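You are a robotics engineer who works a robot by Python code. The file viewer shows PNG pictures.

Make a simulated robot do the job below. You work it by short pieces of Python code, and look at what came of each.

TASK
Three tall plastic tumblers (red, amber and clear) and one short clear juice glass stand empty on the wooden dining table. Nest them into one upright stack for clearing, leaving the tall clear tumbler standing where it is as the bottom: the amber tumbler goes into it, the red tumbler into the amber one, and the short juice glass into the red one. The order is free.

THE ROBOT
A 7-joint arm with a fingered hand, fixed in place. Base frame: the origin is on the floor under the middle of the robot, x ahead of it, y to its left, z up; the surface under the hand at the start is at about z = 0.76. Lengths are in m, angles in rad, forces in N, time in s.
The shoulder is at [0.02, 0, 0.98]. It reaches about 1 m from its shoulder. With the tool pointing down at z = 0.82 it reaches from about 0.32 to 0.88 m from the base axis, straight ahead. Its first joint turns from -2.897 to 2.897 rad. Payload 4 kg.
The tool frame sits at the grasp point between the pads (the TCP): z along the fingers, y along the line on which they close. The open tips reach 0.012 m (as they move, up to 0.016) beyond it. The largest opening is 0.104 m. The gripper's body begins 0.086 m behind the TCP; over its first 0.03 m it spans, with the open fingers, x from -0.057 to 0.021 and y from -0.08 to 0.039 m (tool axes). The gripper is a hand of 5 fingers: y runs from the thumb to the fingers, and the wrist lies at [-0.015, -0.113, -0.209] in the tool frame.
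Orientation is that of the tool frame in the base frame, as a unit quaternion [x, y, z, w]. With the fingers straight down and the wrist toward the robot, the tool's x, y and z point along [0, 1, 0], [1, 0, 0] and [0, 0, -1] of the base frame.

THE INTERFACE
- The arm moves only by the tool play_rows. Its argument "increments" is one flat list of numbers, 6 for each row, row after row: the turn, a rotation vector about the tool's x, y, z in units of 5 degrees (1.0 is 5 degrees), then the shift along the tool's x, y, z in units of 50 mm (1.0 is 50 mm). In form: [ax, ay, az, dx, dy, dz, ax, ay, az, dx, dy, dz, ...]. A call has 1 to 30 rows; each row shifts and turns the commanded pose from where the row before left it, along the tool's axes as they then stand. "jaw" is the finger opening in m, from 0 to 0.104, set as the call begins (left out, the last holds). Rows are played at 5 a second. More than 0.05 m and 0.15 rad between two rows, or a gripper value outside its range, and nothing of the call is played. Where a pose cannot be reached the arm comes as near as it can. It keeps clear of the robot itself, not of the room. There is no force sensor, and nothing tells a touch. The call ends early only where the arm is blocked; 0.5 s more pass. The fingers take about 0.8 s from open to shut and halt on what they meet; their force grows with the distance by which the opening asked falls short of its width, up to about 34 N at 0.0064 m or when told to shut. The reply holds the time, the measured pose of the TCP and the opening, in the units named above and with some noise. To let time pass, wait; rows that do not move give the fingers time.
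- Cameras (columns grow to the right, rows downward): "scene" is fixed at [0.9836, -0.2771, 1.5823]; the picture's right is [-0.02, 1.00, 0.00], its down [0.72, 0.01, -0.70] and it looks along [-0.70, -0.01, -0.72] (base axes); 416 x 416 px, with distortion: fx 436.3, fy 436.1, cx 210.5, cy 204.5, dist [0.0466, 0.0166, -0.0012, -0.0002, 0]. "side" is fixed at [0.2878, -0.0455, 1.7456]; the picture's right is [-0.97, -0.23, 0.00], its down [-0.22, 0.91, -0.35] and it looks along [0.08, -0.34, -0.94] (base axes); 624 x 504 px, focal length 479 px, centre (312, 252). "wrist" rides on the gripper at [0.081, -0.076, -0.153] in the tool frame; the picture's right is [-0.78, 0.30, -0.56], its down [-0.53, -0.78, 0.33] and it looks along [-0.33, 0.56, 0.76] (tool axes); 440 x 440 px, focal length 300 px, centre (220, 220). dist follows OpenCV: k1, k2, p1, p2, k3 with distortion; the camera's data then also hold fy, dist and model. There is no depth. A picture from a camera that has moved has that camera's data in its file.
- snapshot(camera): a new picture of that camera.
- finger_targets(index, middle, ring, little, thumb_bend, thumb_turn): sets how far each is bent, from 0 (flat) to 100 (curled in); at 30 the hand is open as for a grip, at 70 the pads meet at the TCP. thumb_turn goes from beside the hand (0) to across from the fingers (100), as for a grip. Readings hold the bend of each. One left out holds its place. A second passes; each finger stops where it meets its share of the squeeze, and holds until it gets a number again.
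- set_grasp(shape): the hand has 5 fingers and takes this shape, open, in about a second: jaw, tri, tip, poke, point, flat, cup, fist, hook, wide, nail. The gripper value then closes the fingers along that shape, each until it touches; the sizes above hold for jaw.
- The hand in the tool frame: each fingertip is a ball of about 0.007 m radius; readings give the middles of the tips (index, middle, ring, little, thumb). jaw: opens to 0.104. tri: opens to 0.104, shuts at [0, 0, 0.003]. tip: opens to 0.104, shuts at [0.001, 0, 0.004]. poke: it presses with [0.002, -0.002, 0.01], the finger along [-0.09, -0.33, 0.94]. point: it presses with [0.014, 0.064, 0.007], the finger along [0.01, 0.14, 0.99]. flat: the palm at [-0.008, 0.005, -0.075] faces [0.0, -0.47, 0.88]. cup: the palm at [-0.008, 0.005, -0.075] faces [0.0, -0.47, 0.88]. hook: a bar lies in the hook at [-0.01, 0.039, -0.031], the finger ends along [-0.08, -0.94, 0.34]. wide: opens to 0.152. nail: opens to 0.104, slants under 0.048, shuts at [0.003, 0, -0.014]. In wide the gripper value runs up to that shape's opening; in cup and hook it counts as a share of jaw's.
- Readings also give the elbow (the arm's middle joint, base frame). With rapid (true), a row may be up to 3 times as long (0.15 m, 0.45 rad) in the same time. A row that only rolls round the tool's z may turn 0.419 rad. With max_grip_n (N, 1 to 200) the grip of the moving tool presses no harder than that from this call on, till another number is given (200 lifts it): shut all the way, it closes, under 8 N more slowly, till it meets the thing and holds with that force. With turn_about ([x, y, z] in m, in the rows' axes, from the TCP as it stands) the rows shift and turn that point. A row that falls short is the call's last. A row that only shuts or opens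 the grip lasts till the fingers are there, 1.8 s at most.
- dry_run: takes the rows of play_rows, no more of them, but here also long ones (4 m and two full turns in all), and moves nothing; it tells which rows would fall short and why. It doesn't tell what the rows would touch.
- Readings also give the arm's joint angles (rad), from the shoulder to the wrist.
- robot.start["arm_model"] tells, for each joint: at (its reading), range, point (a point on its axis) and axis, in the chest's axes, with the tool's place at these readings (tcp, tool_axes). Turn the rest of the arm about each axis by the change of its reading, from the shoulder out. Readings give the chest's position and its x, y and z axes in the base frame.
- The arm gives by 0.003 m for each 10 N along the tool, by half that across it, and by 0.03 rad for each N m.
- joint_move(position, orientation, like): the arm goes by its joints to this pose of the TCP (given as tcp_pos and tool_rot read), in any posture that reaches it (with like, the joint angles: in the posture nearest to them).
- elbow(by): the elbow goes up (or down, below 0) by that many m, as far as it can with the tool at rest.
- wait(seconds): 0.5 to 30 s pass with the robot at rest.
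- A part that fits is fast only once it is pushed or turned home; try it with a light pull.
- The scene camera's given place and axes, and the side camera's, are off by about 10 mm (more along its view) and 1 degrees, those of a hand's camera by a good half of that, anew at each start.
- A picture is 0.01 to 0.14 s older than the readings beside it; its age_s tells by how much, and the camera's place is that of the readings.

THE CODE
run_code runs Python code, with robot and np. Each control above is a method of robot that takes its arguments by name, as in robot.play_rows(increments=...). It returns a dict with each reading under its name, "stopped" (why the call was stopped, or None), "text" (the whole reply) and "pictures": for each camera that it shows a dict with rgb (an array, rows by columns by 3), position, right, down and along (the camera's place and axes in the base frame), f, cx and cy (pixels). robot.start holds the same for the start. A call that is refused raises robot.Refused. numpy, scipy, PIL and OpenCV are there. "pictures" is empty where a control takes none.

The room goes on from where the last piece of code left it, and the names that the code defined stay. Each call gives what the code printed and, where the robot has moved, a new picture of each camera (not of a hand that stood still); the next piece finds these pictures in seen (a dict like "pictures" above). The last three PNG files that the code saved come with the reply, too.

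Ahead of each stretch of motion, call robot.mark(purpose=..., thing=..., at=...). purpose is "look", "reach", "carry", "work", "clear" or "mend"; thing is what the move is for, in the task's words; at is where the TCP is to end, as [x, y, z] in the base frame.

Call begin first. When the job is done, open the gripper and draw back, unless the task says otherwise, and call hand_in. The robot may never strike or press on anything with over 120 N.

Request:
begin()

```text
The code runs in /workdir/runs/start0.
time_s: 0.0
tcp_pos: [0.1237, -0.4142, 1.17]
tool_rot: [0.708, 0.707, -0.001, 0.001]
grip_width: 0.1039
shape: jaw
bend: [30.0, 30.0, 30.0, 30.0, 30.0, 97.0]
fingertips: [[0.0065, 0.0572, 0.0028], [-0.0108, 0.0586, 0.0048], [-0.0279, 0.0588, -0.0004], [-0.0429, 0.0577, -0.0188], [-0.0005, -0.0596, 0.0024]]
joint angles: [1.632, 0.129, 0.047, 1.382, 0.641, 1.625, -1.546]
elbow: [0.0176, -0.0472, 1.3574]
chest position: [0.0005, -0.0001, 0.98]
chest axes: [[1.0, 0.0, 0.0], [0.0, 1.0, 0.0], [0.0, 0.0, 1.0]]
at 0 s; pictures: scene, wrist, side
```

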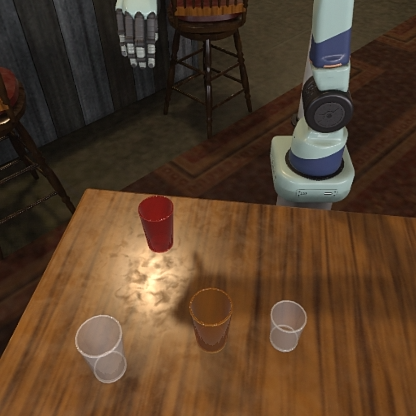

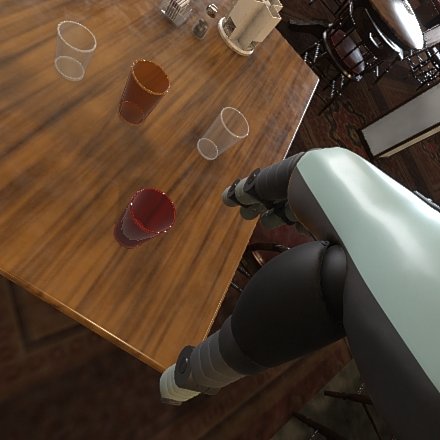

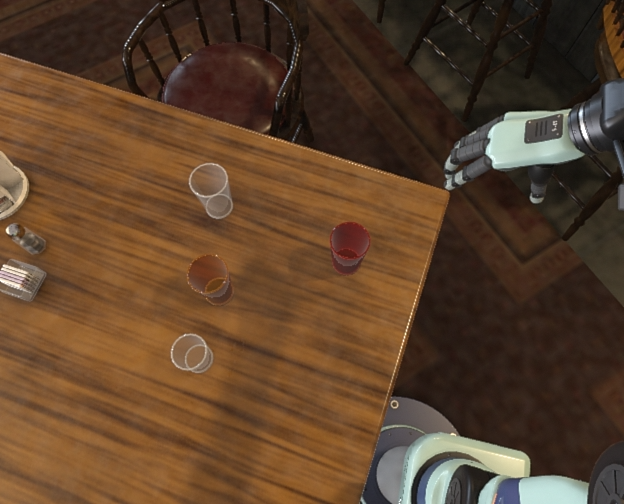

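```python
import cv2, json
from PIL import Image
S=robot.start
print(S.keys())
for k,v in S.items():
    if k not in('pictures','text'): print(k,v)
P0=S['pictures']
for c,p in P0.items():
    print(c,{k:(v if k!='rgb' else v.shape) for k,v in p.items()})
def crop(p,box,s,name):
    im=Image.fromarray(p['rgb']).crop(box); im=im.resize((im.width*s,im.height*s),Image.BICUBIC); im.save(name)
crop(P0['scene'],(60,180,330,400),4,'a.png')
crop(P0['side'],(150,140,400,390),4,'b.png')
crop(P0['wrist'],(30,0,290,270),4,'c.png')
```

```text
dict_keys(['stopped', 'text', 'time_s', 'tcp_pos', 'tool_rot', 'grip_width', 'shape', 'bend', 'fingertips', 'joint angles', 'elbow', 'chest position', 'chest axes', 'pictures', 'arm_model'])
stopped None
time_s 0.0
tcp_pos [0.1237, -0.4142, 1.17]
tool_rot [0.708, 0.707, -0.001, 0.001]
grip_width 0.1039
shape jaw
bend [30.0, 30.0, 30.0, 30.0, 30.0, 97.0]
fingertips [[0.0065, 0.0572, 0.0028], [-0.0108, 0.0586, 0.0048], [-0.0279, 0.0588, -0.0004], [-0.0429, 0.0577, -0.0188], [-0.0005, -0.0596, 0.0024]]
joint angles [1.632, 0.129, 0.047, 1.382, 0.641, 1.625, -1.546]
elbow [0.0176, -0.0472, 1.3574]
chest position [0.0005, -0.0001, 0.98]
chest axes [[1.0, 0.0, 0.0], [0.0, 1.0, 0.0], [0.0, 0.0, 1.0]]
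arm_model {'at': [1.63206, 0.12968, 0.0466, 1.3816, 0.64036, 1.62508, -1.54671], 'range': [[-2.86234, 2.86234], [-1.46608, 2.05949], [-2.56563, 2.56563], [0.03491, 2.6529], [-2.86234, 2.86234], [-2.00713, 2.00713], [-3.00197, 3.00197]], 'point': [[0.02, 0.0, -0.19], [0.02, 0.0, 0.0], [0.0191, -0.0147, 0.113], [0.017, -0.049, 0.3768], [0.0151, -0.1704, 0.3841], [0.0111, -0.4283, 0.3995], [0.0532, -0.4285, 0.3435]], 'axis': [[0.0, 0.0, -1.0], [0.9981, -0.0613, 0.0], [-0.0079, -0.1291, 0.9916], [0.9999, -0.0151, 0.006], [-0.0154, -0.9981, 0.0596], [0.7987, 0.0236, 0.6013], [0.6015, -0.0026, -0.7989]], 'slides': [False, False, False, False, False, False, False], 'tcp': [0.1245, -0.4139, 0.1902], 'tool_axes': [[0.002, 1.0, -0.0018], [1.0, -0.002, -0.0004], [-0.0004, -0.0018, -1.0]]}
scene {'position': array([ 0.9836, -0.2771,  1.5823]), 'right': array([-0.0195,  0.9998,  0.    ]), 'down': array([ 0.7167,  0.014 , -0.6972]), 'along': array([-0.6971, -0.0136, -0.7169]), 'f': 436.3, 'cx': 210.5, 'cy': 204.5, 'fy': 436.1, 'dist': array([ 0.0466,  0.0166, -0.0012, -0.0002,  0.    ]), 'model': 'radial', 'age_s': 0.08, 'rgb': (416, 416, 3)}
wrist {'position': array([ 0.0469, -0.3326,  1.3215]), 'right': array([ 0.2953, -0.7754,  0.5581]), 'down': array([-0.7774, -0.5346, -0.3314]), 'along': array([ 0.5553, -0.3361, -0.7607]), 'f': 300.3, 'cx': 220.0, 'cy': 220.0, 'age_s': 0.026, 'rgb': (440, 440, 3)}
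side {'position': array([ 0.2878, -0.0455,  1.7456]), 'right': array([-0.9727, -0.232 ,  0.    ]), 'down': array([-0.2175,  0.9118, -0.3482]), 'along': array([ 0.0808, -0.3387, -0.9374]), 'f': 479.2, 'cx': 312.0, 'cy': 252.0, 'age_s': 0.058, 'rgb': (504, 624, 3)}
at 0 s; pictures: a.png, b.png, c.png
```

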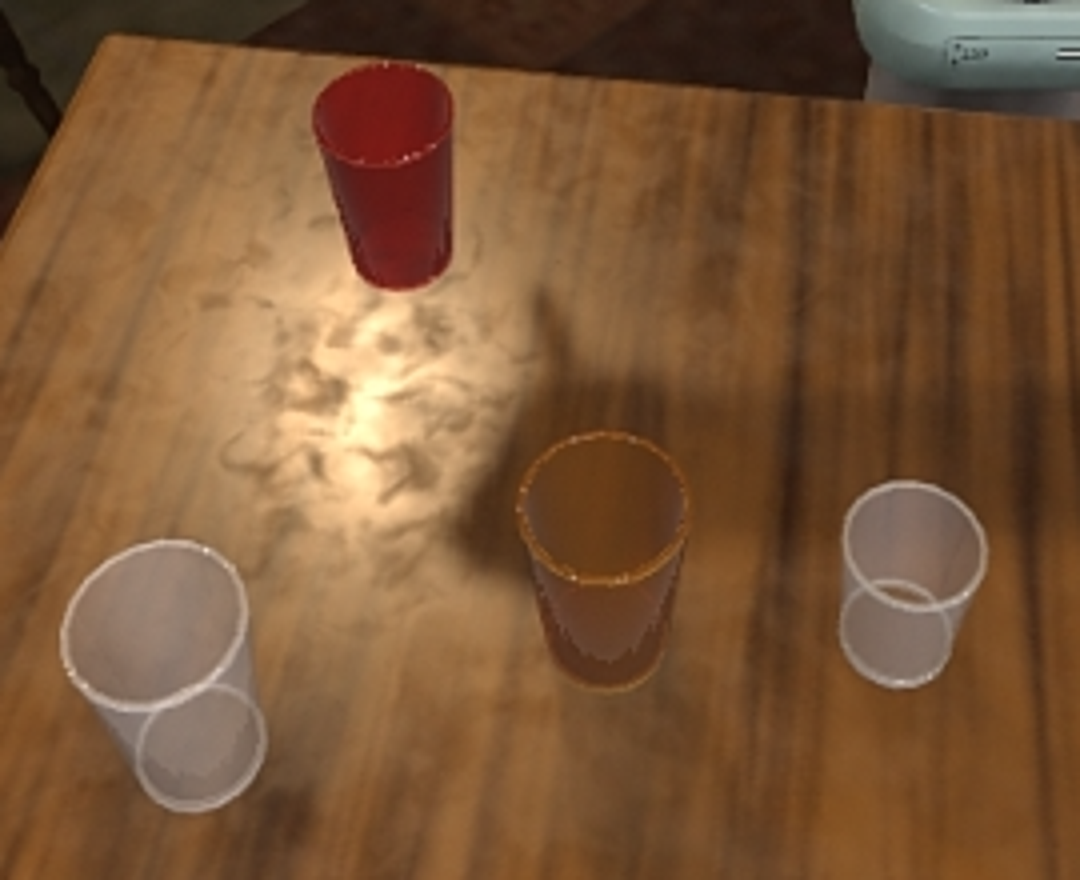

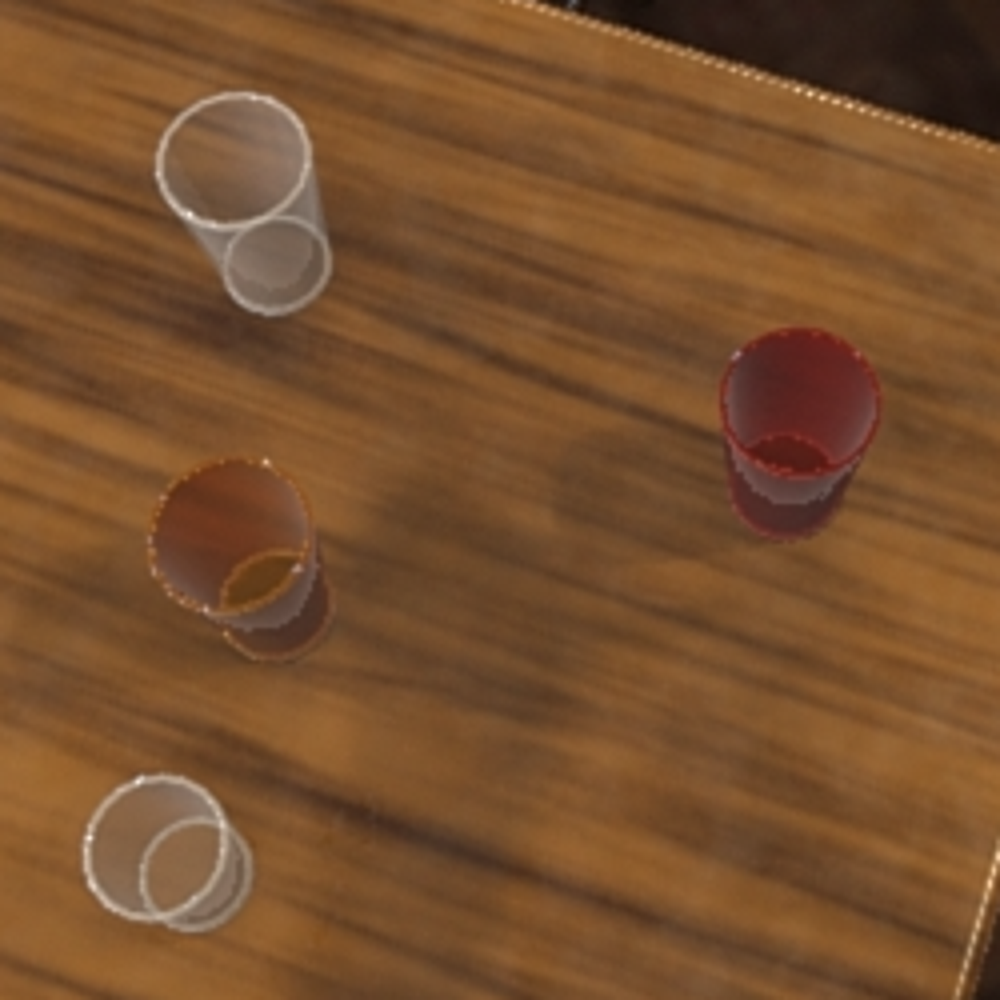

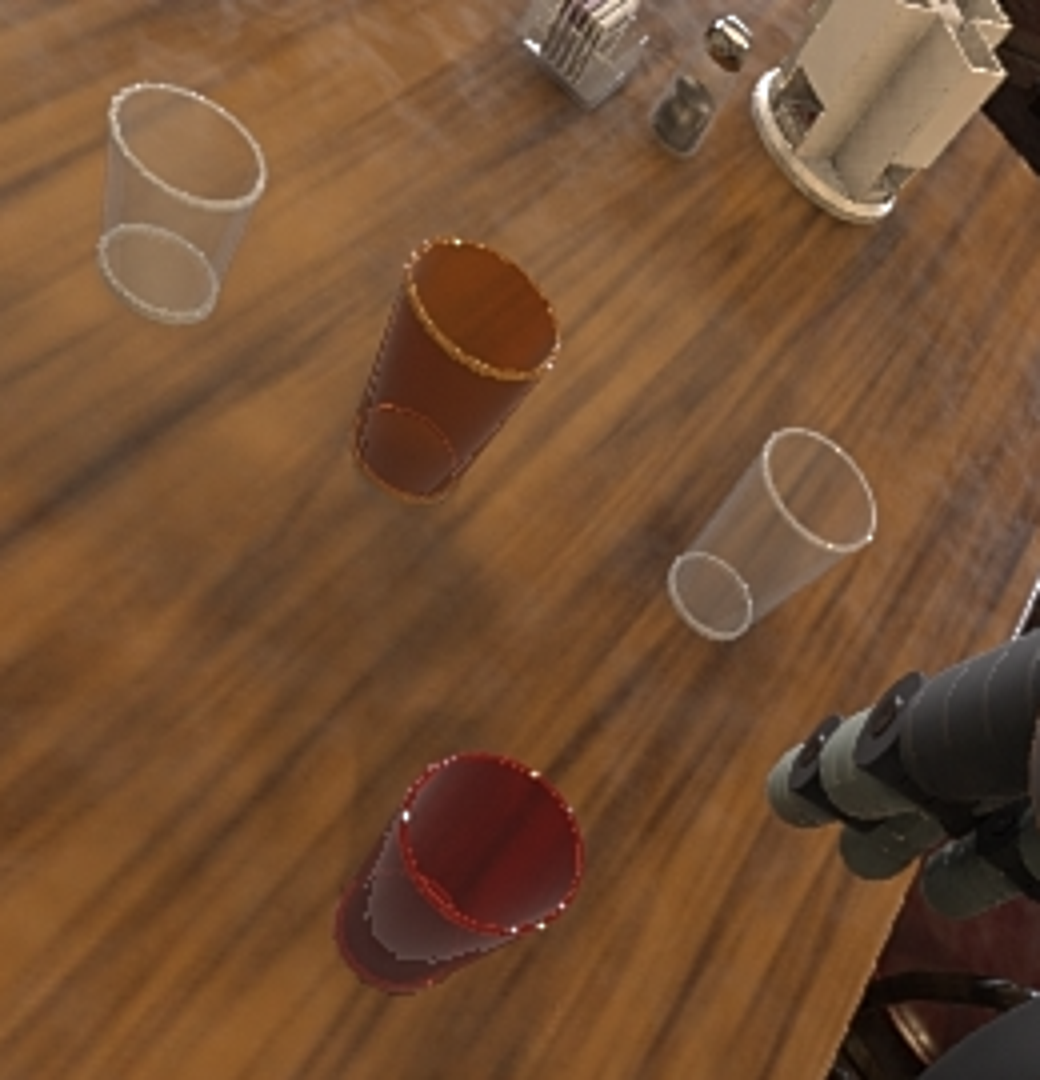

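```python
from scipy.optimize import least_squares
from scipy.spatial.transform import Rotation as Rot
def camR(p): return np.array([p['right'],p['down'],p['along']],float)
def proj(p,X,d=None):
    R=camR(p); c=np.array(p['position'],float)
    if d is not None:
        c=c+R.T@d[:3]; R=Rot.from_rotvec(d[3:6]).as_matrix()@R
    Y=(np.atleast_2d(X)-c)@R.T
    x=Y[:,0]/Y[:,2]; y=Y[:,1]/Y[:,2]
    if 'dist' in p:
        k1,k2,p1,p2,k3=p['dist']; r2=x*x+y*y; f=1+k1*r2+k2*r2**2+k3*r2**3
        x,y=x*f+2*p1*x*y+p2*(r2+2*x*x), y*f+p1*(r2+2*y*y)+2*p2*x*y
    return np.c_[p['f']*x+p['cx'],p.get('fy',p['f'])*y+p['cy']]
TH=np.linspace(0,2*np.pi,181)
def circ(c,r,th=TH): return np.c_[c[0]+r*np.cos(th),c[1]+r*np.sin(th),c[2]+0*th]
def dpoly(pts,poly):
    a=poly[:-1];b=poly[1:];ab=b-a
    t=np.clip(((pts[:,None]-a)*ab).sum(-1)/(ab*ab).sum(-1),0,1)
    v=pts[:,None]-(a+t[...,None]*ab); d=np.linalg.norm(v,axis=-1); i=d.argmin(1); n=np.arange(len(pts))
    s=np.sign(ab[i,0]*v[n,i,1]-ab[i,1]*v[n,i,0])
    return d[n,i]*s
raw={'scene':((60,180),{
('red','rim'):[(315,120),(388,64),(453,108),(380,164)],('red','base'):[(398,289),(360,272),(445,268)],
('amber','rim'):[(520,508),(605,434),(688,505),(603,582)],('amber','base'):[(605,688),(560,670),(650,670)],
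('clear','rim'):[(64,640),(170,542),(247,610),(140,708)],('clear','base'):[(138,755),(212,686),(265,738),(190,809)],
('juice','rim'):[(845,540),(908,482),(985,550),(922,608)],('juice','base'):[(841,628),(892,581),(953,636),(902,685)]}),
'side':((150,140),{
('clear','rim'):[(158,165),(240,94),(310,155),(228,226)],('clear','base'):[(225,270),(282,217),(330,262),(274,314)],
('red','rim'):[(722,402),(800,329),(880,402),(800,476)],('red','base'):[(785,436),(783,540),(740,520)],
('amber','rim'):[(151,542),(237,460),(313,532),(228,614)],('amber','base'):[(280,553),(333,603),(275,660),(221,610)],
('juice','rim'):[(86,852),(160,776),(226,842),(152,918)],('juice','base'):[(142,878),(200,819),(251,870),(193,931)]}),
'wrist':((30,0),{
('juice','rim'):[(112,115),(150,85),(215,108),(263,175),(225,208),(160,185)],('juice','base'):[(100,255),(135,226),(190,248),(217,290),(180,322),(125,300)],
('amber','rim'):[(408,275),(450,241),(520,275),(557,340),(520,378),(450,350)],('amber','base'):[(355,440),(385,405),(440,430),(420,500),(375,482)],
('clear','rim'):[(765,460),(797,430),(850,460),(875,515),(842,549),(790,520)],('clear','base'):[(670,582),(697,553),(738,575),(751,612),(724,638),(685,618)],
('red','rim'):[(404,825),(470,755),(540,777),(582,860),(512,932),(440,900)],('red','base'):[(336,930),(400,993),(360,975)]})}
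obs=[(c,n,w,np.array(o)+np.array(pts)/4) for c,(o,d) in raw.items() for (n,w),pts in d.items()]
names=['clear','amber','red','juice']; cams=['scene','side','wrist']
def ray(p,uv):
    v=camR(p).T@np.array([(uv[0]-p['cx'])/p['f'],(uv[1]-p['cy'])/p['f'],1]); return v
def onz(p,uv,z):
    v=ray(p,uv); return p['position']+v*(z-p['position'][2])/v[2]
x0=[]
for n in names:
    pts=[o[3] for o in obs if o[:3]==('side',n,'base')][0]
    q=onz(P0['side'],pts.mean(0),0.76); x0+=[q[0],q[1],0.12,0.037,0.028]
x0=np.array(x0+[0.76]+[0]*18)
def res(x,obs):
    r=[]
    for c,n,w,pts in obs:
        g=x[5*names.index(n):][:5]; d=x[21+6*cams.index(c):][:6]
        C=circ([g[0],g[1],x[20]+(g[2] if w=='rim' else 0.001)],g[3] if w=='rim' else g[4])
        r.append(dpoly(pts,proj(P0[c],C,d))/0.4)
    for i,c in enumerate(cams):
        k=0.55 if c=='wrist' else 1
        r.append(x[21+6*i:][:6]/(k*np.array([.006,.006,.010,.01,.01,.01])))
    r.append([(x[20]-0.76)/0.01])
    return np.concatenate(r)
sol=least_squares(res,x0,args=(obs,),x_scale=0.01)
np.set_printoptions(precision=4,suppress=True,linewidth=150)
x=sol.x; cov=np.linalg.inv(sol.jac.T@sol.jac); sd=np.sqrt(np.diag(cov))
for i,n in enumerate(names): print(n,x[5*i:5*i+5],sd[5*i:5*i+5])
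print(x[20],sd[20]); print(x[21:].reshape(3,6)); print(np.sqrt(np.mean(sol.fun**2)))
```

```text
clear [ 0.6107 -0.4766  0.1201  0.0388  0.0304] [0.0045 0.0035 0.0012 0.0004 0.0004]
amber [ 0.5506 -0.2829  0.118   0.0385  0.0299] [0.0041 0.0032 0.0012 0.0004 0.0004]
red [ 0.3003 -0.4107  0.1206  0.0384  0.031 ] [0.0034 0.0031 0.0014 0.0004 0.0005]
juice [ 0.5482 -0.1375  0.0845  0.0327  0.028 ] [0.0041 0.0034 0.001  0.0003 0.0003]
0.7676375458373664 0.005520401360389821
[[ 0.0067 -0.0013 -0.0028 -0.0133  0.0048 -0.0087]
 [ 0.0001 -0.0011 -0.0059 -0.0151  0.0024 -0.0036]
 [ 0.0004  0.0016  0.0063  0.0052 -0.0006 -0.0005]]
0.6576605352099708
at 0 s; pictures: none, as the robot has not moved
```

```python
from scipy.ndimage import map_coordinates, gaussian_filter
def chan(p,n):
    im=p['rgb'].astype(float)
    return im[...,0] if n=='red' else im.mean(-1)
def ridge(p,C3,d,n,w=2.5,thr=6,step=3):
    im=chan(p,n); uv=proj(p,C3,d); t=np.gradient(uv,axis=0); t/=np.linalg.norm(t,axis=1)[:,None]; nn=np.c_[t[:,1],-t[:,0]]
    s=np.arange(-w-2,w+2.01,0.1); out=[]
    for i in range(0,len(uv)-1,step):
        if not(4<uv[i,0]<im.shape[1]-4 and 4<uv[i,1]<im.shape[0]-4): continue
        pr=0
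        for k in(-1,0,1):
            q=uv[i]+s[:,None]*nn[i]+k*t[i]
            pr=pr+map_coordinates(im,[q[:,1]-.5,q[:,0]-.5],order=3,mode='nearest',prefilter=False)/3
        c=pr[20:-20]-0.5*(pr[:-40]+pr[40:]); c2=pr[20:-20]-np.maximum(pr[:-40],pr[40:])
        j=c.argmax()
        if 0<j<len(c)-1 and c2[j]>thr*0.5 and c[j]>thr: out.append(uv[i]+s[20+j]*nn[i])
    return np.array(out).reshape(-1,2)
def overlay(p,items,box,s,name,pts=None):
    im=np.array(Image.fromarray(p['rgb']).crop(box).resize(((box[2]-box[0])*s,(box[3]-box[1])*s),Image.BICUBIC))
    for uv in items:
        q=((uv-box[:2])*s-.5)
        for a in q[::3]: cv2.circle(im,(int(round(a[0])),int(round(a[1]))),1,(0,255,0),-1)
    if pts is not None:
        for a in (pts-box[:2])*s-.5: cv2.circle(im,(int(round(a[0])),int(round(a[1]))),1,(0,128,255),-1)
    Image.fromarray(im).save(name)
obs2=[]
for c in cams:
    d=x[21+6*cams.index(c):][:6]
    for i,n in enumerate(names):
        g=x[5*i:][:5]
        for w in('rim','base'):
            if w=='base' and n in('red','amber'): continue
            C=circ([g[0],g[1],x[20]+(g[2] if w=='rim' else .001)],g[3] if w=='rim' else g[4])
            pts=ridge(P0[c],C,d,n,w=1.5,step=6,thr=4)
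            if len(pts): obs2.append((c,n,w,pts))
obs2+= [o for o in obs if o[2]=='base' and o[1] in('red','amber')]
sol=least_squares(res,x,args=(obs2,),x_scale=0.01,loss='soft_l1')
x=sol.x; cov=np.linalg.inv(sol.jac.T@sol.jac); sd=np.sqrt(np.diag(cov))
for i,n in enumerate(names): print(n,x[5*i:5*i+5],sd[5*i:5*i+5])
print(x[20],sd[20]); print(x[21:].reshape(3,6)); print(np.sqrt(np.mean(sol.fun**2)))
def allc(x,p,d):
    o=[]
    for i in range(4):
        g=x[5*i:][:5]; o+=[proj(p,circ([g[0],g[1],x[20]+g[2]],g[3]),d),proj(p,circ([g[0],g[1],x[20]+.001],g[4]),d)]
    return o
overlay(P0['wrist'],allc(x,P0['wrist'],x[33:39]),(30,0,290,270),4,'c.png')
# motion helpers
def Ryaw(deg): return Rot.from_euler('z',deg,degrees=True).as_matrix()@np.array([[0,1,0],[1,0,0],[0,0,-1.]]).T
def rows_from(p,R,poses):
    out=[]
    for q,Q in poses:
        out+=list(Rot.from_matrix(R.T@Q).as_rotvec()/np.radians(5))+list(R.T@(np.array(q)-p)/0.05); p,R=np.array(q,float),Q
    return [float(v) for v in out]
cp=np.array(S['tcp_pos']); cR=Rot.from_quat(S['tool_rot']).as_matrix()
Rg=Ryaw(-35)
way=[[.55,-.283,.96],[.55,-.283,.875],[.55,-.283,1.04],[.61,-.477,1.04],[.61,-.477,.9],[.61,-.477,.98],[.3,-.41,.96],[.3,-.41,.875],[.3,-.41,1.07],[.61,-.477,1.08],[.61,-.477,.93],[.548,-.137,.95],[.548,-.137,.84]]
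print(robot.dry_run(increments=rows_from(cp,cR,[(w,Rg) for w in way]))['text'])
```

```text
clear [ 0.6134 -0.4768  0.1196  0.0383  0.0295] [0.0047 0.0042 0.0012 0.0004 0.0003]
amber [ 0.5537 -0.2826  0.1189  0.0382  0.03  ] [0.0042 0.0039 0.0012 0.0004 0.0005]
red [ 0.3027 -0.4105  0.1202  0.0389  0.0314] [0.0037 0.0035 0.0013 0.0004 0.0006]
juice [ 0.551  -0.137   0.0839  0.0323  0.0269] [0.0042 0.0044 0.0009 0.0003 0.0003]
0.7660657829692845 0.005779101734185557
[[ 0.0068 -0.0005 -0.0034 -0.0107  0.0047 -0.0083]
 [ 0.002  -0.0035 -0.005  -0.0118  0.0062 -0.0054]
 [-0.0004  0.0007  0.0079  0.0052 -0.0021  0.001 ]]
0.7695211350261546
every row is in reach
fingertips at the last pose, as now bent (base frame): [[0.6, -0.165, 0.837], [0.591, -0.18, 0.836], [0.581, -0.193, 0.84], [0.571, -0.205, 0.859], [0.501, -0.103, 0.838]]
at 0 s; pictures: scene, wrist, side, c.png
```

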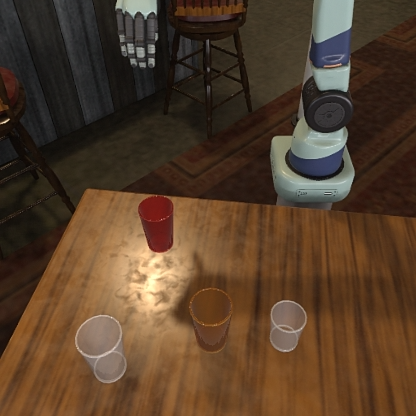

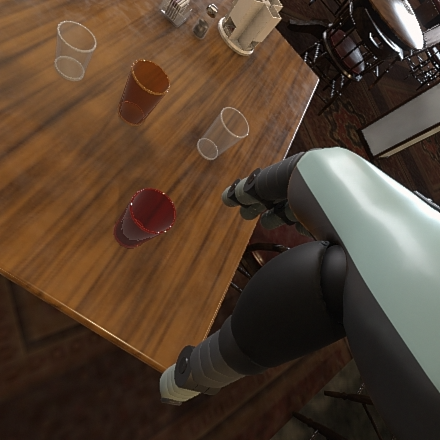

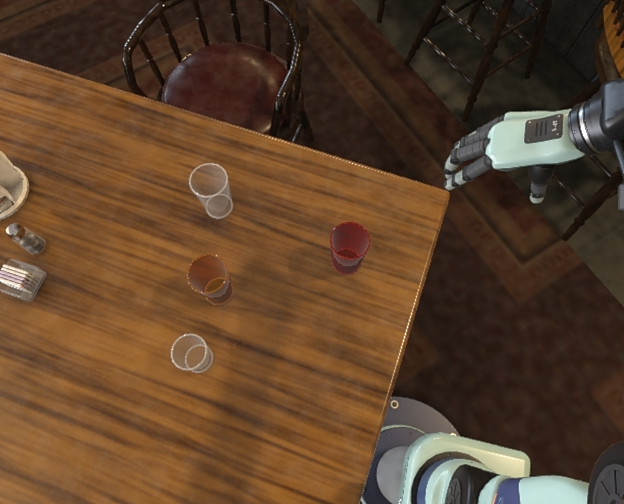

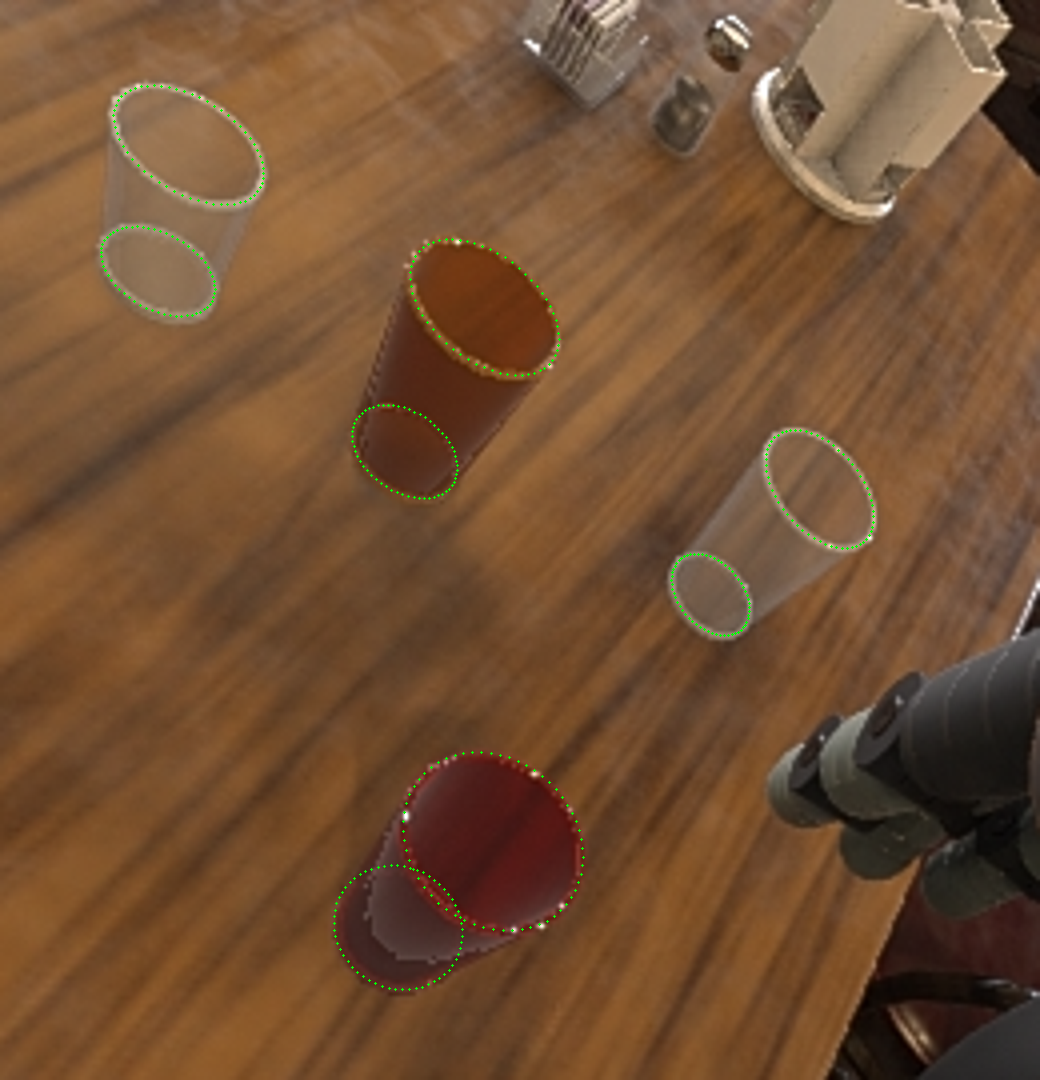

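```python
from scipy.spatial.transform import Slerp
def rounded(pts,rad):
    pts=[np.array(p,float) for p in pts]; out=[pts[0]]
    for i in range(1,len(pts)-1):
        a,b,c=pts[i-1:i+2]; r=rad[i-1] if hasattr(rad,'__len__') else rad
        ra=min(r,np.linalg.norm(a-b)*(1 if i==1 else .5)); rc=min(r,np.linalg.norm(c-b)*(1 if i==len(pts)-2 else .5))
        p0=b+(a-b)/np.linalg.norm(a-b)*ra; p2=b+(c-b)/np.linalg.norm(c-b)*rc
        for t in np.linspace(0,1,20): out.append((1-t)**2*p0+2*t*(1-t)*b+t*t*p2)
    out.append(pts[-1]); return np.array(out)
def plan(pts,R1=None,v=0.044,rad=0.06,ramp=3):
    R1=cR if R1 is None else R1
    Pp=rounded([cp]+list(pts),rad); s=np.r_[0,np.cumsum(np.linalg.norm(np.diff(Pp,axis=0),axis=1))]
    ang=Rot.from_matrix(cR.T@R1).magnitude()
    for n in range(1,31):
        w=np.minimum(1,np.minimum(np.arange(1,n+1),np.arange(n,0,-1))/(ramp+.5)); w/=w.sum()
        if w.max()*s[-1]<=v and w.max()*ang<=0.12: break
    u=np.cumsum(w); u[-1]=1; sl=Slerp([0,1],Rot.from_matrix([cR,R1]))
    return [(np.array([np.interp(a*s[-1],s,Pp[:,k]) for k in range(3)]),sl(min(a,1)).as_matrix()) for a in u]
log=[]
def show(r):
    for k in('stopped','time_s','tcp_pos','tool_rot','grip_width','bend','fingertips','joint angles'): print(k,r.get(k))
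    print('cmd',cp,'err',np.array(r['tcp_pos'])-cp,'rot err',Rot.from_matrix(Rot.from_quat(r['tool_rot']).as_matrix()@cR.T).as_rotvec())
def go(poses,**kw):
    global cp,cR,last
    r=robot.play_rows(increments=rows_from(cp,cR,poses),**kw)
    cp,cR=poses[-1][0].copy(),poses[-1][1].copy(); last=r; log.append(r); show(r); return r
robot.mark(purpose='reach',thing='amber tumbler',at=[0.553,-0.283,0.878])
r=robot.set_grasp(shape='tri'); show(r)
ps=plan([[0.553,-0.283,1.03],[0.553,-0.283,0.945]],Rg,rad=0.12)
print(len(ps))
r=go(ps)
```

```text
stopped None
time_s 0.9
tcp_pos [0.1237, -0.4142, 1.17]
tool_rot [0.708, 0.707, -0.001, 0.001]
grip_width 0.102
bend [31.0, 30.0, 92.0, 92.0, 30.0, 97.0]
fingertips [[0.0086, 0.0578, 0.003], [-0.0086, 0.0579, 0.0036], [-0.0248, -0.0077, -0.0499], [-0.0358, -0.0086, -0.0551], [-0.0005, -0.0596, 0.0024]]
joint angles [1.632, 0.129, 0.047, 1.382, 0.641, 1.625, -1.546]
cmd [ 0.1237 -0.4142  1.17  ] err [0. 0. 0.] rot err [0. 0. 0.]
15
stopped None
time_s 4.5
tcp_pos [0.5523, -0.2835, 0.9454]
tool_rot [0.887, 0.462, 0.001, -0.003]
grip_width 0.102
bend [31.0, 30.0, 95.0, 96.0, 30.0, 97.0]
fingertips [[0.0086, 0.0578, 0.003], [-0.0086, 0.0579, 0.0036], [-0.0251, -0.0068, -0.0555], [-0.0354, -0.0083, -0.0601], [0.0006, -0.0603, 0.0017]]
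joint angles [0.627, 0.417, 0.173, 1.635, -0.307, 0.473, 0.351]
cmd [ 0.553 -0.283  0.945] err [-0.0007 -0.0005  0.0004] rot err [0.0062 0.001  0.0005]
at 5 s; pictures: scene, wrist, side
```

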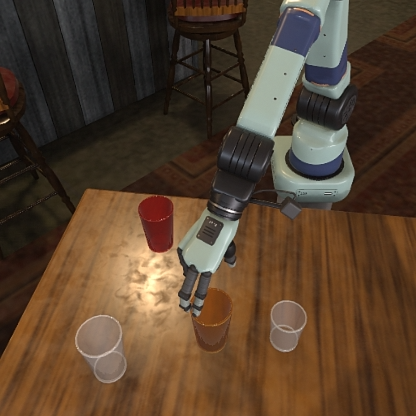

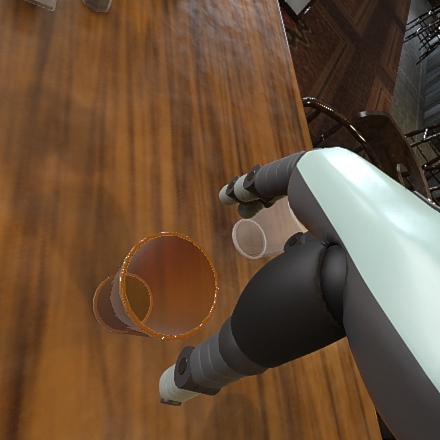

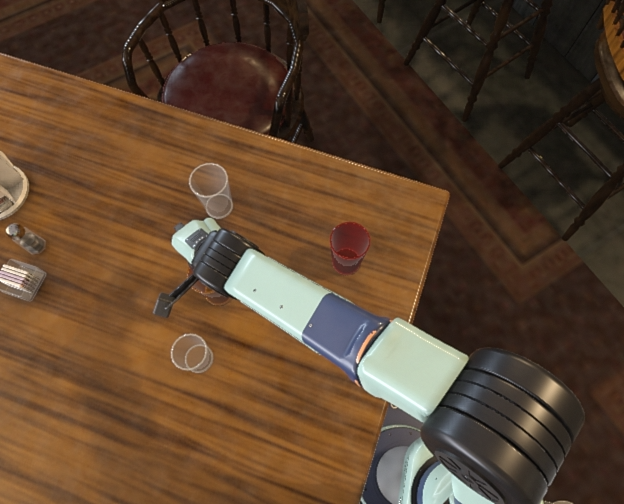

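```python
P1=dict(seen); r1=last
def tool(r): return np.array(r['tcp_pos']),Rot.from_quat(r['tool_rot']).as_matrix()
def tips(r):
    p,R=tool(r); return p+np.array(r['fingertips'])@R.T
p=P1['wrist']; print({k:v for k,v in p.items() if k!='rgb'})
overlay(p,allc(x,p,x[33:39]),(80,130,330,420),4,'a.png',proj(p,tips(r1),x[33:39]))
p=P1['scene']
overlay(p,[],(160,230,260,360),8,'b.png',proj(p,tips(r1),x[21:27]))
crop(P1['wrist'],(80,220,230,350),7,'c.png')
print(proj(P1['wrist'],tips(r1),x[33:39]))
```

```text
{'position': array([ 0.536 , -0.173 ,  1.0969]), 'right': array([-0.202 , -0.8078,  0.5538]), 'down': array([-0.9436,  0.0089, -0.331 ]), 'along': array([ 0.2625, -0.5894, -0.764 ]), 'f': 300.3, 'cx': 220.0, 'cy': 220.0, 'age_s': 0.045}
[[235.5297 196.3049]
 [253.2297 209.9981]
 [328.6321 290.2188]
 [351.0905 301.7784]
 [184.6472 384.3468]]
at 5 s; pictures: a.png, b.png, c.png
```

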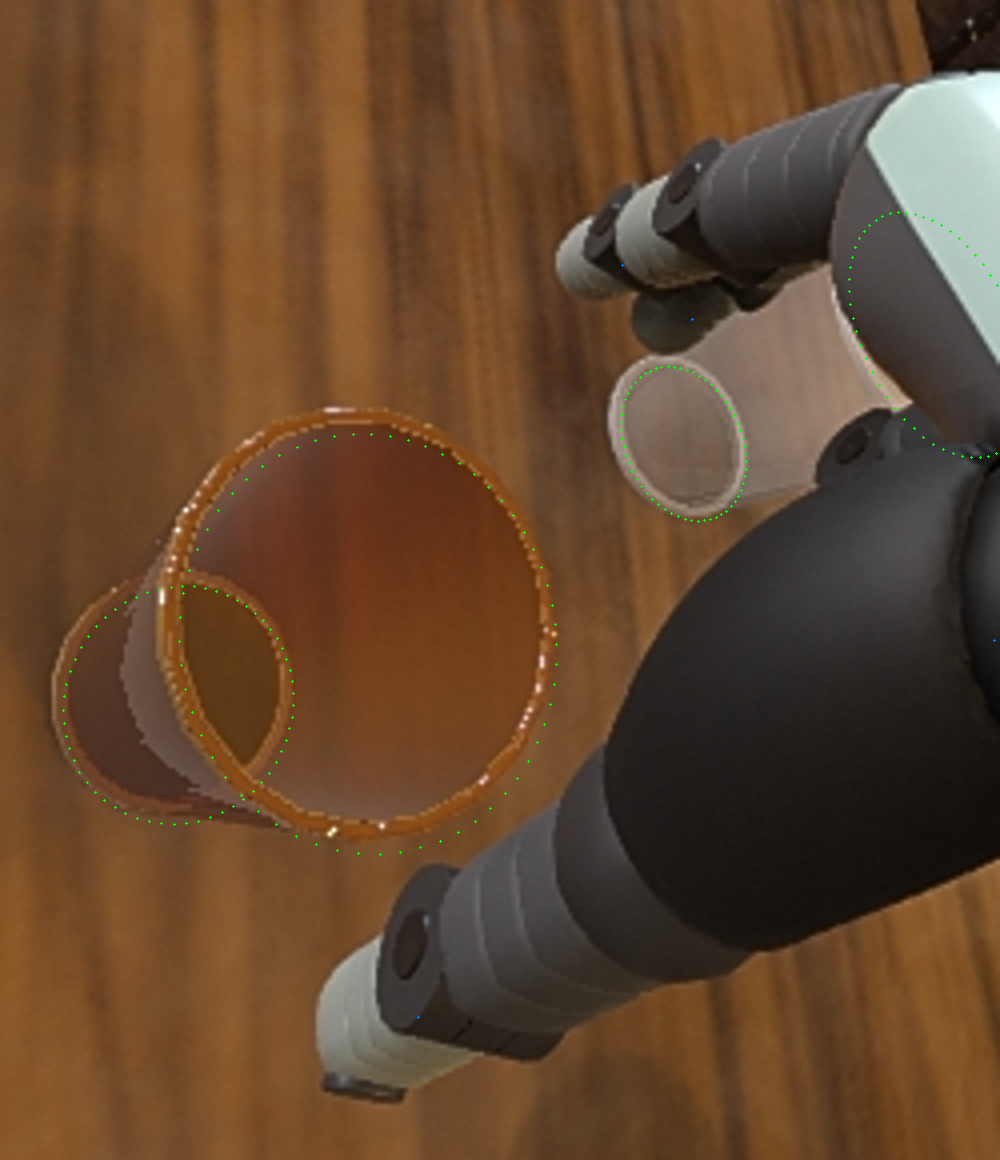

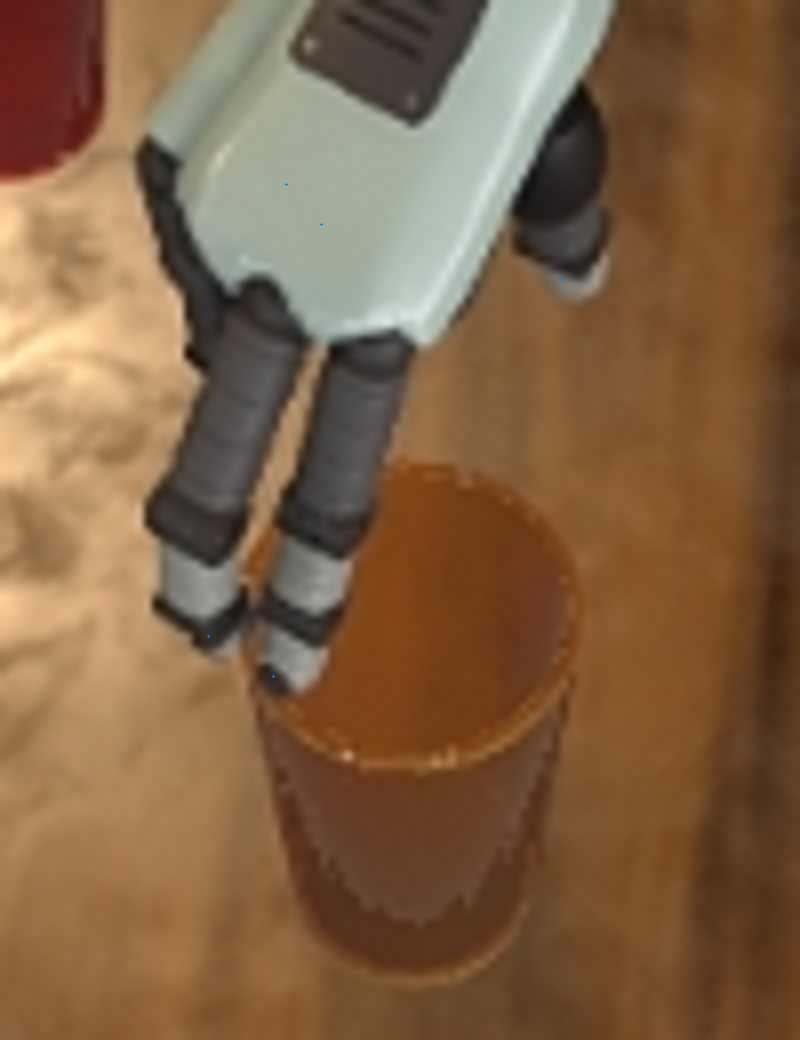

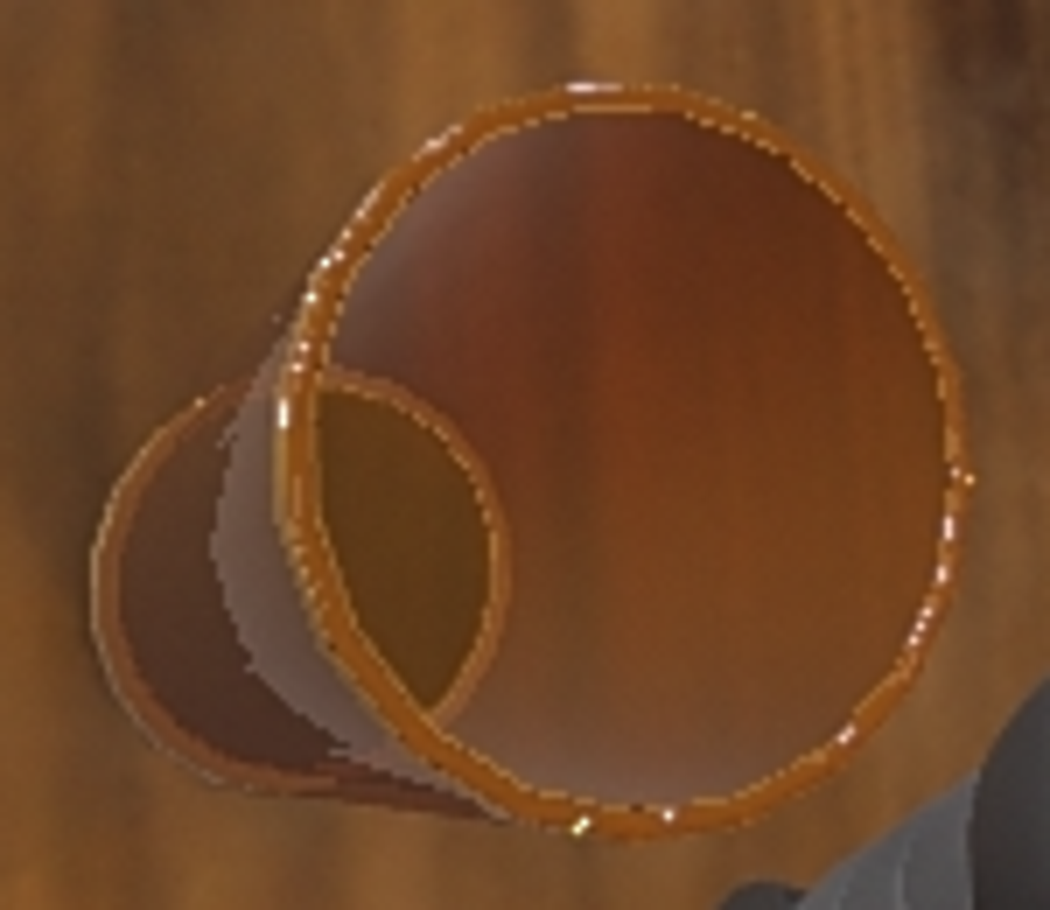

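```python
views={'scene':(P0['scene'],'scene'),'side':(P0['side'],'side'),'wrist':(P0['wrist'],'wrist'),'w1':(P1['wrist'],'wrist')}
OB=list(obs2)
OB.append(('w1','amber','rim',np.array([80,220])+np.array([(620,98),(750,130),(880,240),(955,440),(935,590),(850,738),(740,812),(630,822),(500,790),(380,680),(310,560),(297,450),(320,300),(400,185),(500,118)])/7))
OB.append(('w1','amber','base',np.array([80,220])+np.array([(105,590),(125,490),(200,408),(340,377),(440,425),(500,540),(488,640),(445,710),(230,775),(150,720)])/7))
OB.append(('w1','clear','base',np.array([80,130])+np.array([(613,420),(628,372),(665,358),(715,385),(745,450),(735,500),(695,515),(640,485)])/4))
PT=[('w1',tips(r1)[[0,1,4]],np.array([[228.7,194.3],[247,208.8],[174,386.5]]),3.0),
    ('scene',tips(r1)[[0,1,4]],np.array([[196.9,313.5],[186.9,309],[232.2,264]]),1.2)]
# params: 4x(x,y), tumbler h,r,rb, juice h,r,rb, table z, 3x6 cams, per wrist view 6
def unpack(y):
    G={n:np.r_[y[2*i:2*i+2],y[8:11] if n!='juice' else y[11:14]] for i,n in enumerate(names)}
    D={c:y[15+6*i:21+6*i] for i,c in enumerate(cams)}
    wv=[k for k in views if views[k][1]=='wrist']
    DV={k:D[views[k][1]]+(y[33+6*wv.index(k):39+6*wv.index(k)] if k in wv else 0) for k in views}
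    return G,y[14],D,DV
def res2(y):
    G,zt,D,DV=unpack(y); r=[]
    for v,n,w,pts in OB:
        g=G[n]; C=circ([g[0],g[1],zt+(g[2] if w=='rim' else .001)],g[3] if w=='rim' else g[4])
        r.append(dpoly(pts,proj(views[v][0],C,DV[v]))/(0.5*max(1,np.sqrt(len(pts)/10))))
    for v,X,uv,s in PT: r.append(((proj(views[v][0],X,DV[v])-uv)/s).ravel())
    for c in cams: r.append(D[c]/((0.55 if c=='wrist' else 1)*np.array([.006,.006,.010,.01,.01,.01])))
    r.append((y[33:].reshape(-1,6)/[.0005,.0005,.0005,.002,.002,.002]).ravel()); r.append([(zt-.76)/.01])
    return np.concatenate(r)
def fit(y):
    nw=sum(v[1]=='wrist' for v in views.values()); y=np.r_[y,np.zeros(33+6*nw-len(y))]
    s=least_squares(res2,y,x_scale=0.01,loss='soft_l1',f_scale=2); sd=np.sqrt(np.diag(np.linalg.inv(s.jac.T@s.jac)))
    G,zt,D,DV=unpack(s.x)
    for i,n in enumerate(names): print(n,G[n],sd[2*i:2*i+2],'top',round(zt+G[n][2],4))
    print('table',zt,sd[14]); print(D); print('rms',np.sqrt(np.mean(s.fun**2)))
    for v,X,uv,_ in PT: print(v,(proj(views[v][0],X,DV[v])-uv).ravel())
    return s.x
y=np.r_[x[0:2],x[5:7],x[10:12],x[15:17],x[2:5],x[17:20],x[20],x[21:39]]
y=fit(y)
```

```text
clear [ 0.6167 -0.4812  0.1205  0.0386  0.0301] [0.001 0.001] top 0.8853
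amber [ 0.5566 -0.2858  0.1205  0.0386  0.0301] [0.0009 0.001 ] top 0.8853
red [ 0.3044 -0.4142  0.1205  0.0386  0.0301] [0.001  0.0011] top 0.8853
juice [ 0.554  -0.1395  0.0849  0.0324  0.027 ] [0.0011 0.0012] top 0.8496
table 0.7647203527240986 0.0017427126386889398
{'scene': array([ 0.0037, -0.0016, -0.0094, -0.008 ,  0.0049, -0.0078]), 'side': array([-0.    , -0.0056, -0.0077, -0.0133,  0.0054, -0.0058]), 'wrist': array([0.0045, 0.0015, 0.0077, 0.004 , 0.0001, 0.0012])}
rms 0.5604535963615419
w1 [ 0.3712  1.4292 -0.038   0.6448  0.9397 -3.5618]
scene [-0.6034 -0.3975  1.283  -0.9117 -0.3748 -0.1716]
at 5 s; pictures: none, as the robot has not moved
```

```python
G,zt,D,DV=unpack(y)
tg=[G['amber'][0]+.0004,G['amber'][1]+.0003,0.879]
robot.mark(purpose='reach',thing='amber tumbler',at=tg)
r=go(plan([[tg[0],tg[1],0.915],tg],v=0.022,rad=0.02,ramp=2))
P2=r['pictures']; r2=r
r=go([(cp,cR)]*4,jaw=0.0,max_grip_n=8)
r3=r
```

```text
stopped None
time_s 6.0
tcp_pos [0.5589, -0.2846, 0.8796]
tool_rot [0.886, 0.463, 0.0, -0.002]
grip_width 0.102
bend [31.0, 30.0, 95.0, 96.0, 30.0, 97.0]
fingertips [[0.0086, 0.0578, 0.003], [-0.0086, 0.0579, 0.0036], [-0.0251, -0.0068, -0.0555], [-0.0354, -0.0083, -0.0601], [0.0006, -0.0603, 0.0017]]
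joint angles [0.565, 0.517, 0.096, 1.679, -0.358, 0.326, 0.417]
cmd [ 0.557  -0.2855  0.879 ] err [0.0019 0.0009 0.0006] rot err [0.0035 0.0018 0.0032]
stopped None
time_s 8.3
tcp_pos [0.559, -0.2848, 0.8794]
tool_rot [0.886, 0.463, 0.0, -0.002]
grip_width 0.0701
bend [44.0, 43.0, 100.0, 100.0, 43.0, 99.0]
fingertips [[0.0085, 0.0408, 0.0044], [-0.0085, 0.0418, 0.0039], [-0.0244, -0.0068, -0.0629], [-0.0368, -0.008, -0.0675], [0.0002, -0.0445, 0.0025]]
joint angles [0.564, 0.517, 0.096, 1.679, -0.358, 0.326, 0.417]
cmd [ 0.557  -0.2855  0.879 ] err [0.002  0.0007 0.0004] rot err [0.0035 0.0018 0.0032]
at 8 s; pictures: scene, wrist, side
```

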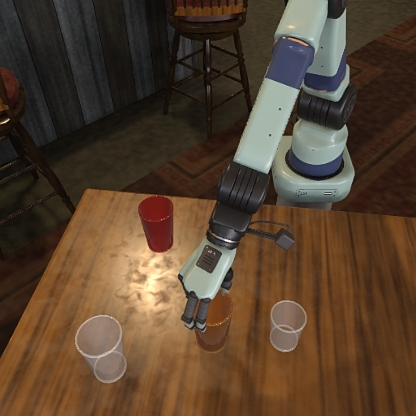

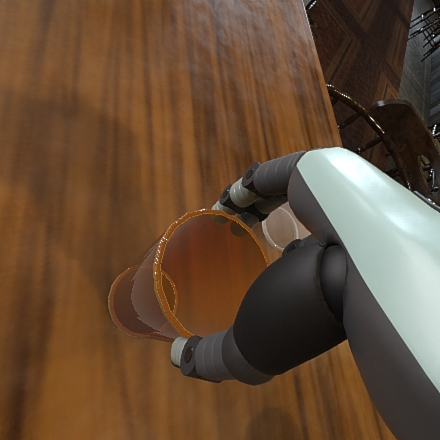

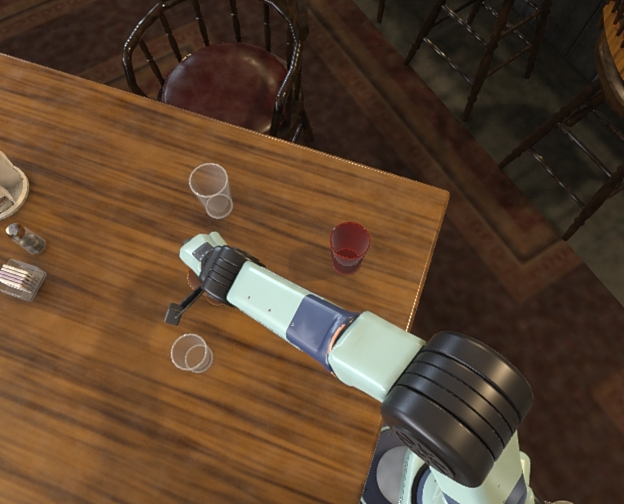

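```python
P3=dict(seen)
def model(y,p,d,ns=names):
    G,zt,_,_=unpack(y); o=[]
    for n in ns:
        g=G[n]; o+=[proj(p,circ([g[0],g[1],zt+g[2]],g[3]),d),proj(p,circ([g[0],g[1],zt+.001],g[4]),d)]
    return o
p=P3['wrist']
overlay(p,model(y,p,D['wrist'],['amber','clear']),(95,170,315,390),5,'a.png',proj(p,tips(r3),D['wrist']))
print(P2.keys())
if 'wrist' in P2:
    p=P2['wrist']; overlay(p,model(y,p,D['wrist'],['amber','clear']),(95,170,315,390),5,'c.png',proj(p,tips(r2),D['wrist']))
p=P3['scene']
overlay(p,model(y,p,D['scene'],['amber']),(165,260,255,360),8,'b.png',proj(p,tips(r3),D['scene']))
```

```text
dict_keys([])
at 8 s; pictures: a.png, b.png
```

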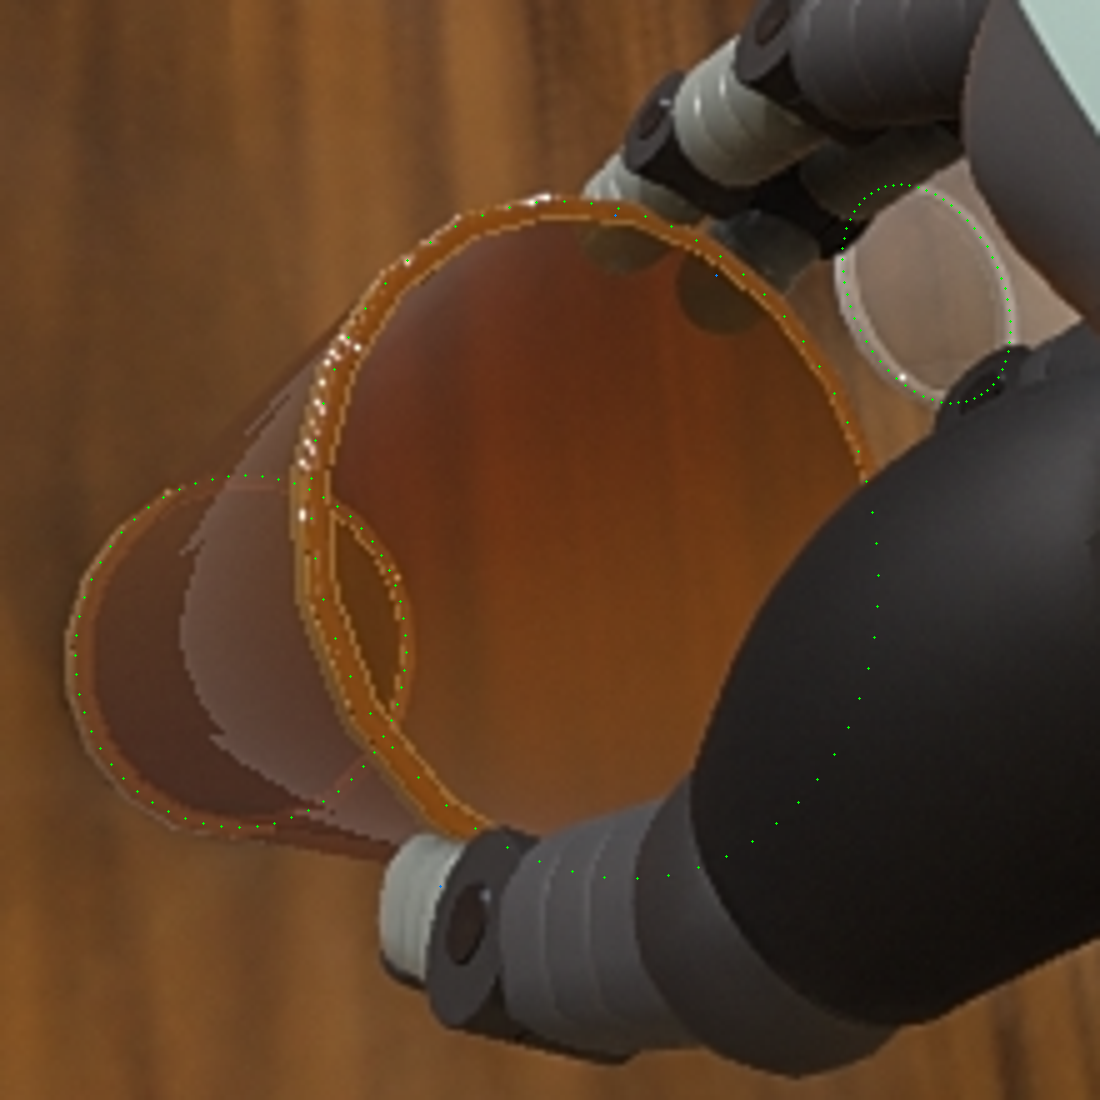

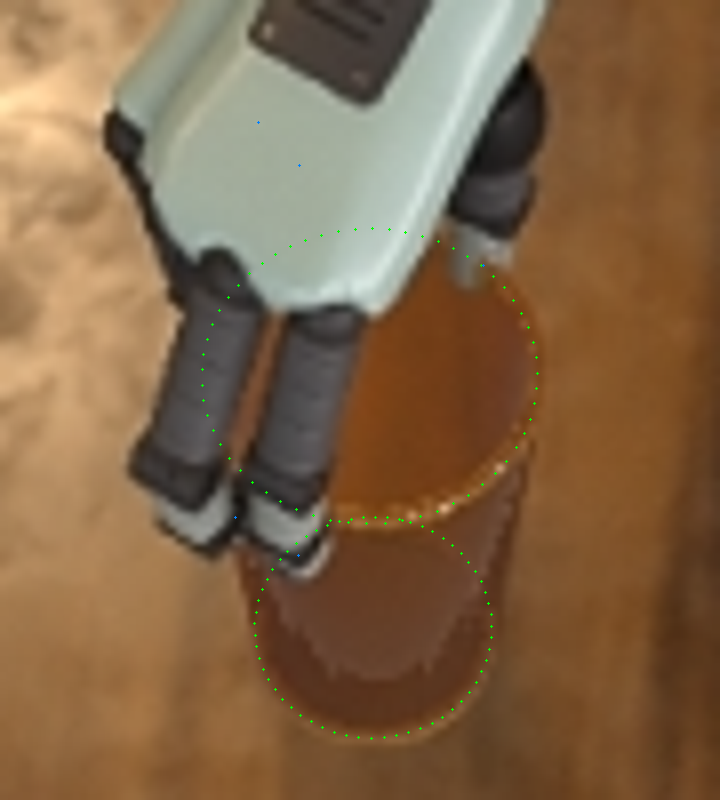

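```python
pc=G['clear'][:2]
robot.mark(purpose='carry',thing='amber tumbler',at=[pc[0],pc[1],0.91])
r=go(plan([[cp[0],cp[1],1.035],[pc[0]+.001,pc[1],1.035],[pc[0]+.001,pc[1],1.015]],v=0.036,rad=[0.09,0.02]))
r4=r
```

```text
stopped None
time_s 11.3
tcp_pos [0.6186, -0.4806, 1.0154]
tool_rot [0.887, 0.462, 0.001, -0.001]
grip_width 0.0702
bend [44.0, 43.0, 100.0, 100.0, 43.0, 99.0]
fingertips [[0.0085, 0.0408, 0.0044], [-0.0085, 0.0418, 0.0039], [-0.0252, -0.0047, -0.0641], [-0.0373, -0.0061, -0.0707], [0.0002, -0.0445, 0.0025]]
joint angles [0.824, 0.829, 0.274, 0.792, -0.183, 0.895, -0.024]
cmd [ 0.6177 -0.4812  1.015 ] err [0.0009 0.0006 0.0004] rot err [ 0.0027 -0.0009  0.0005]
at 11 s; pictures: scene, wrist, side
```

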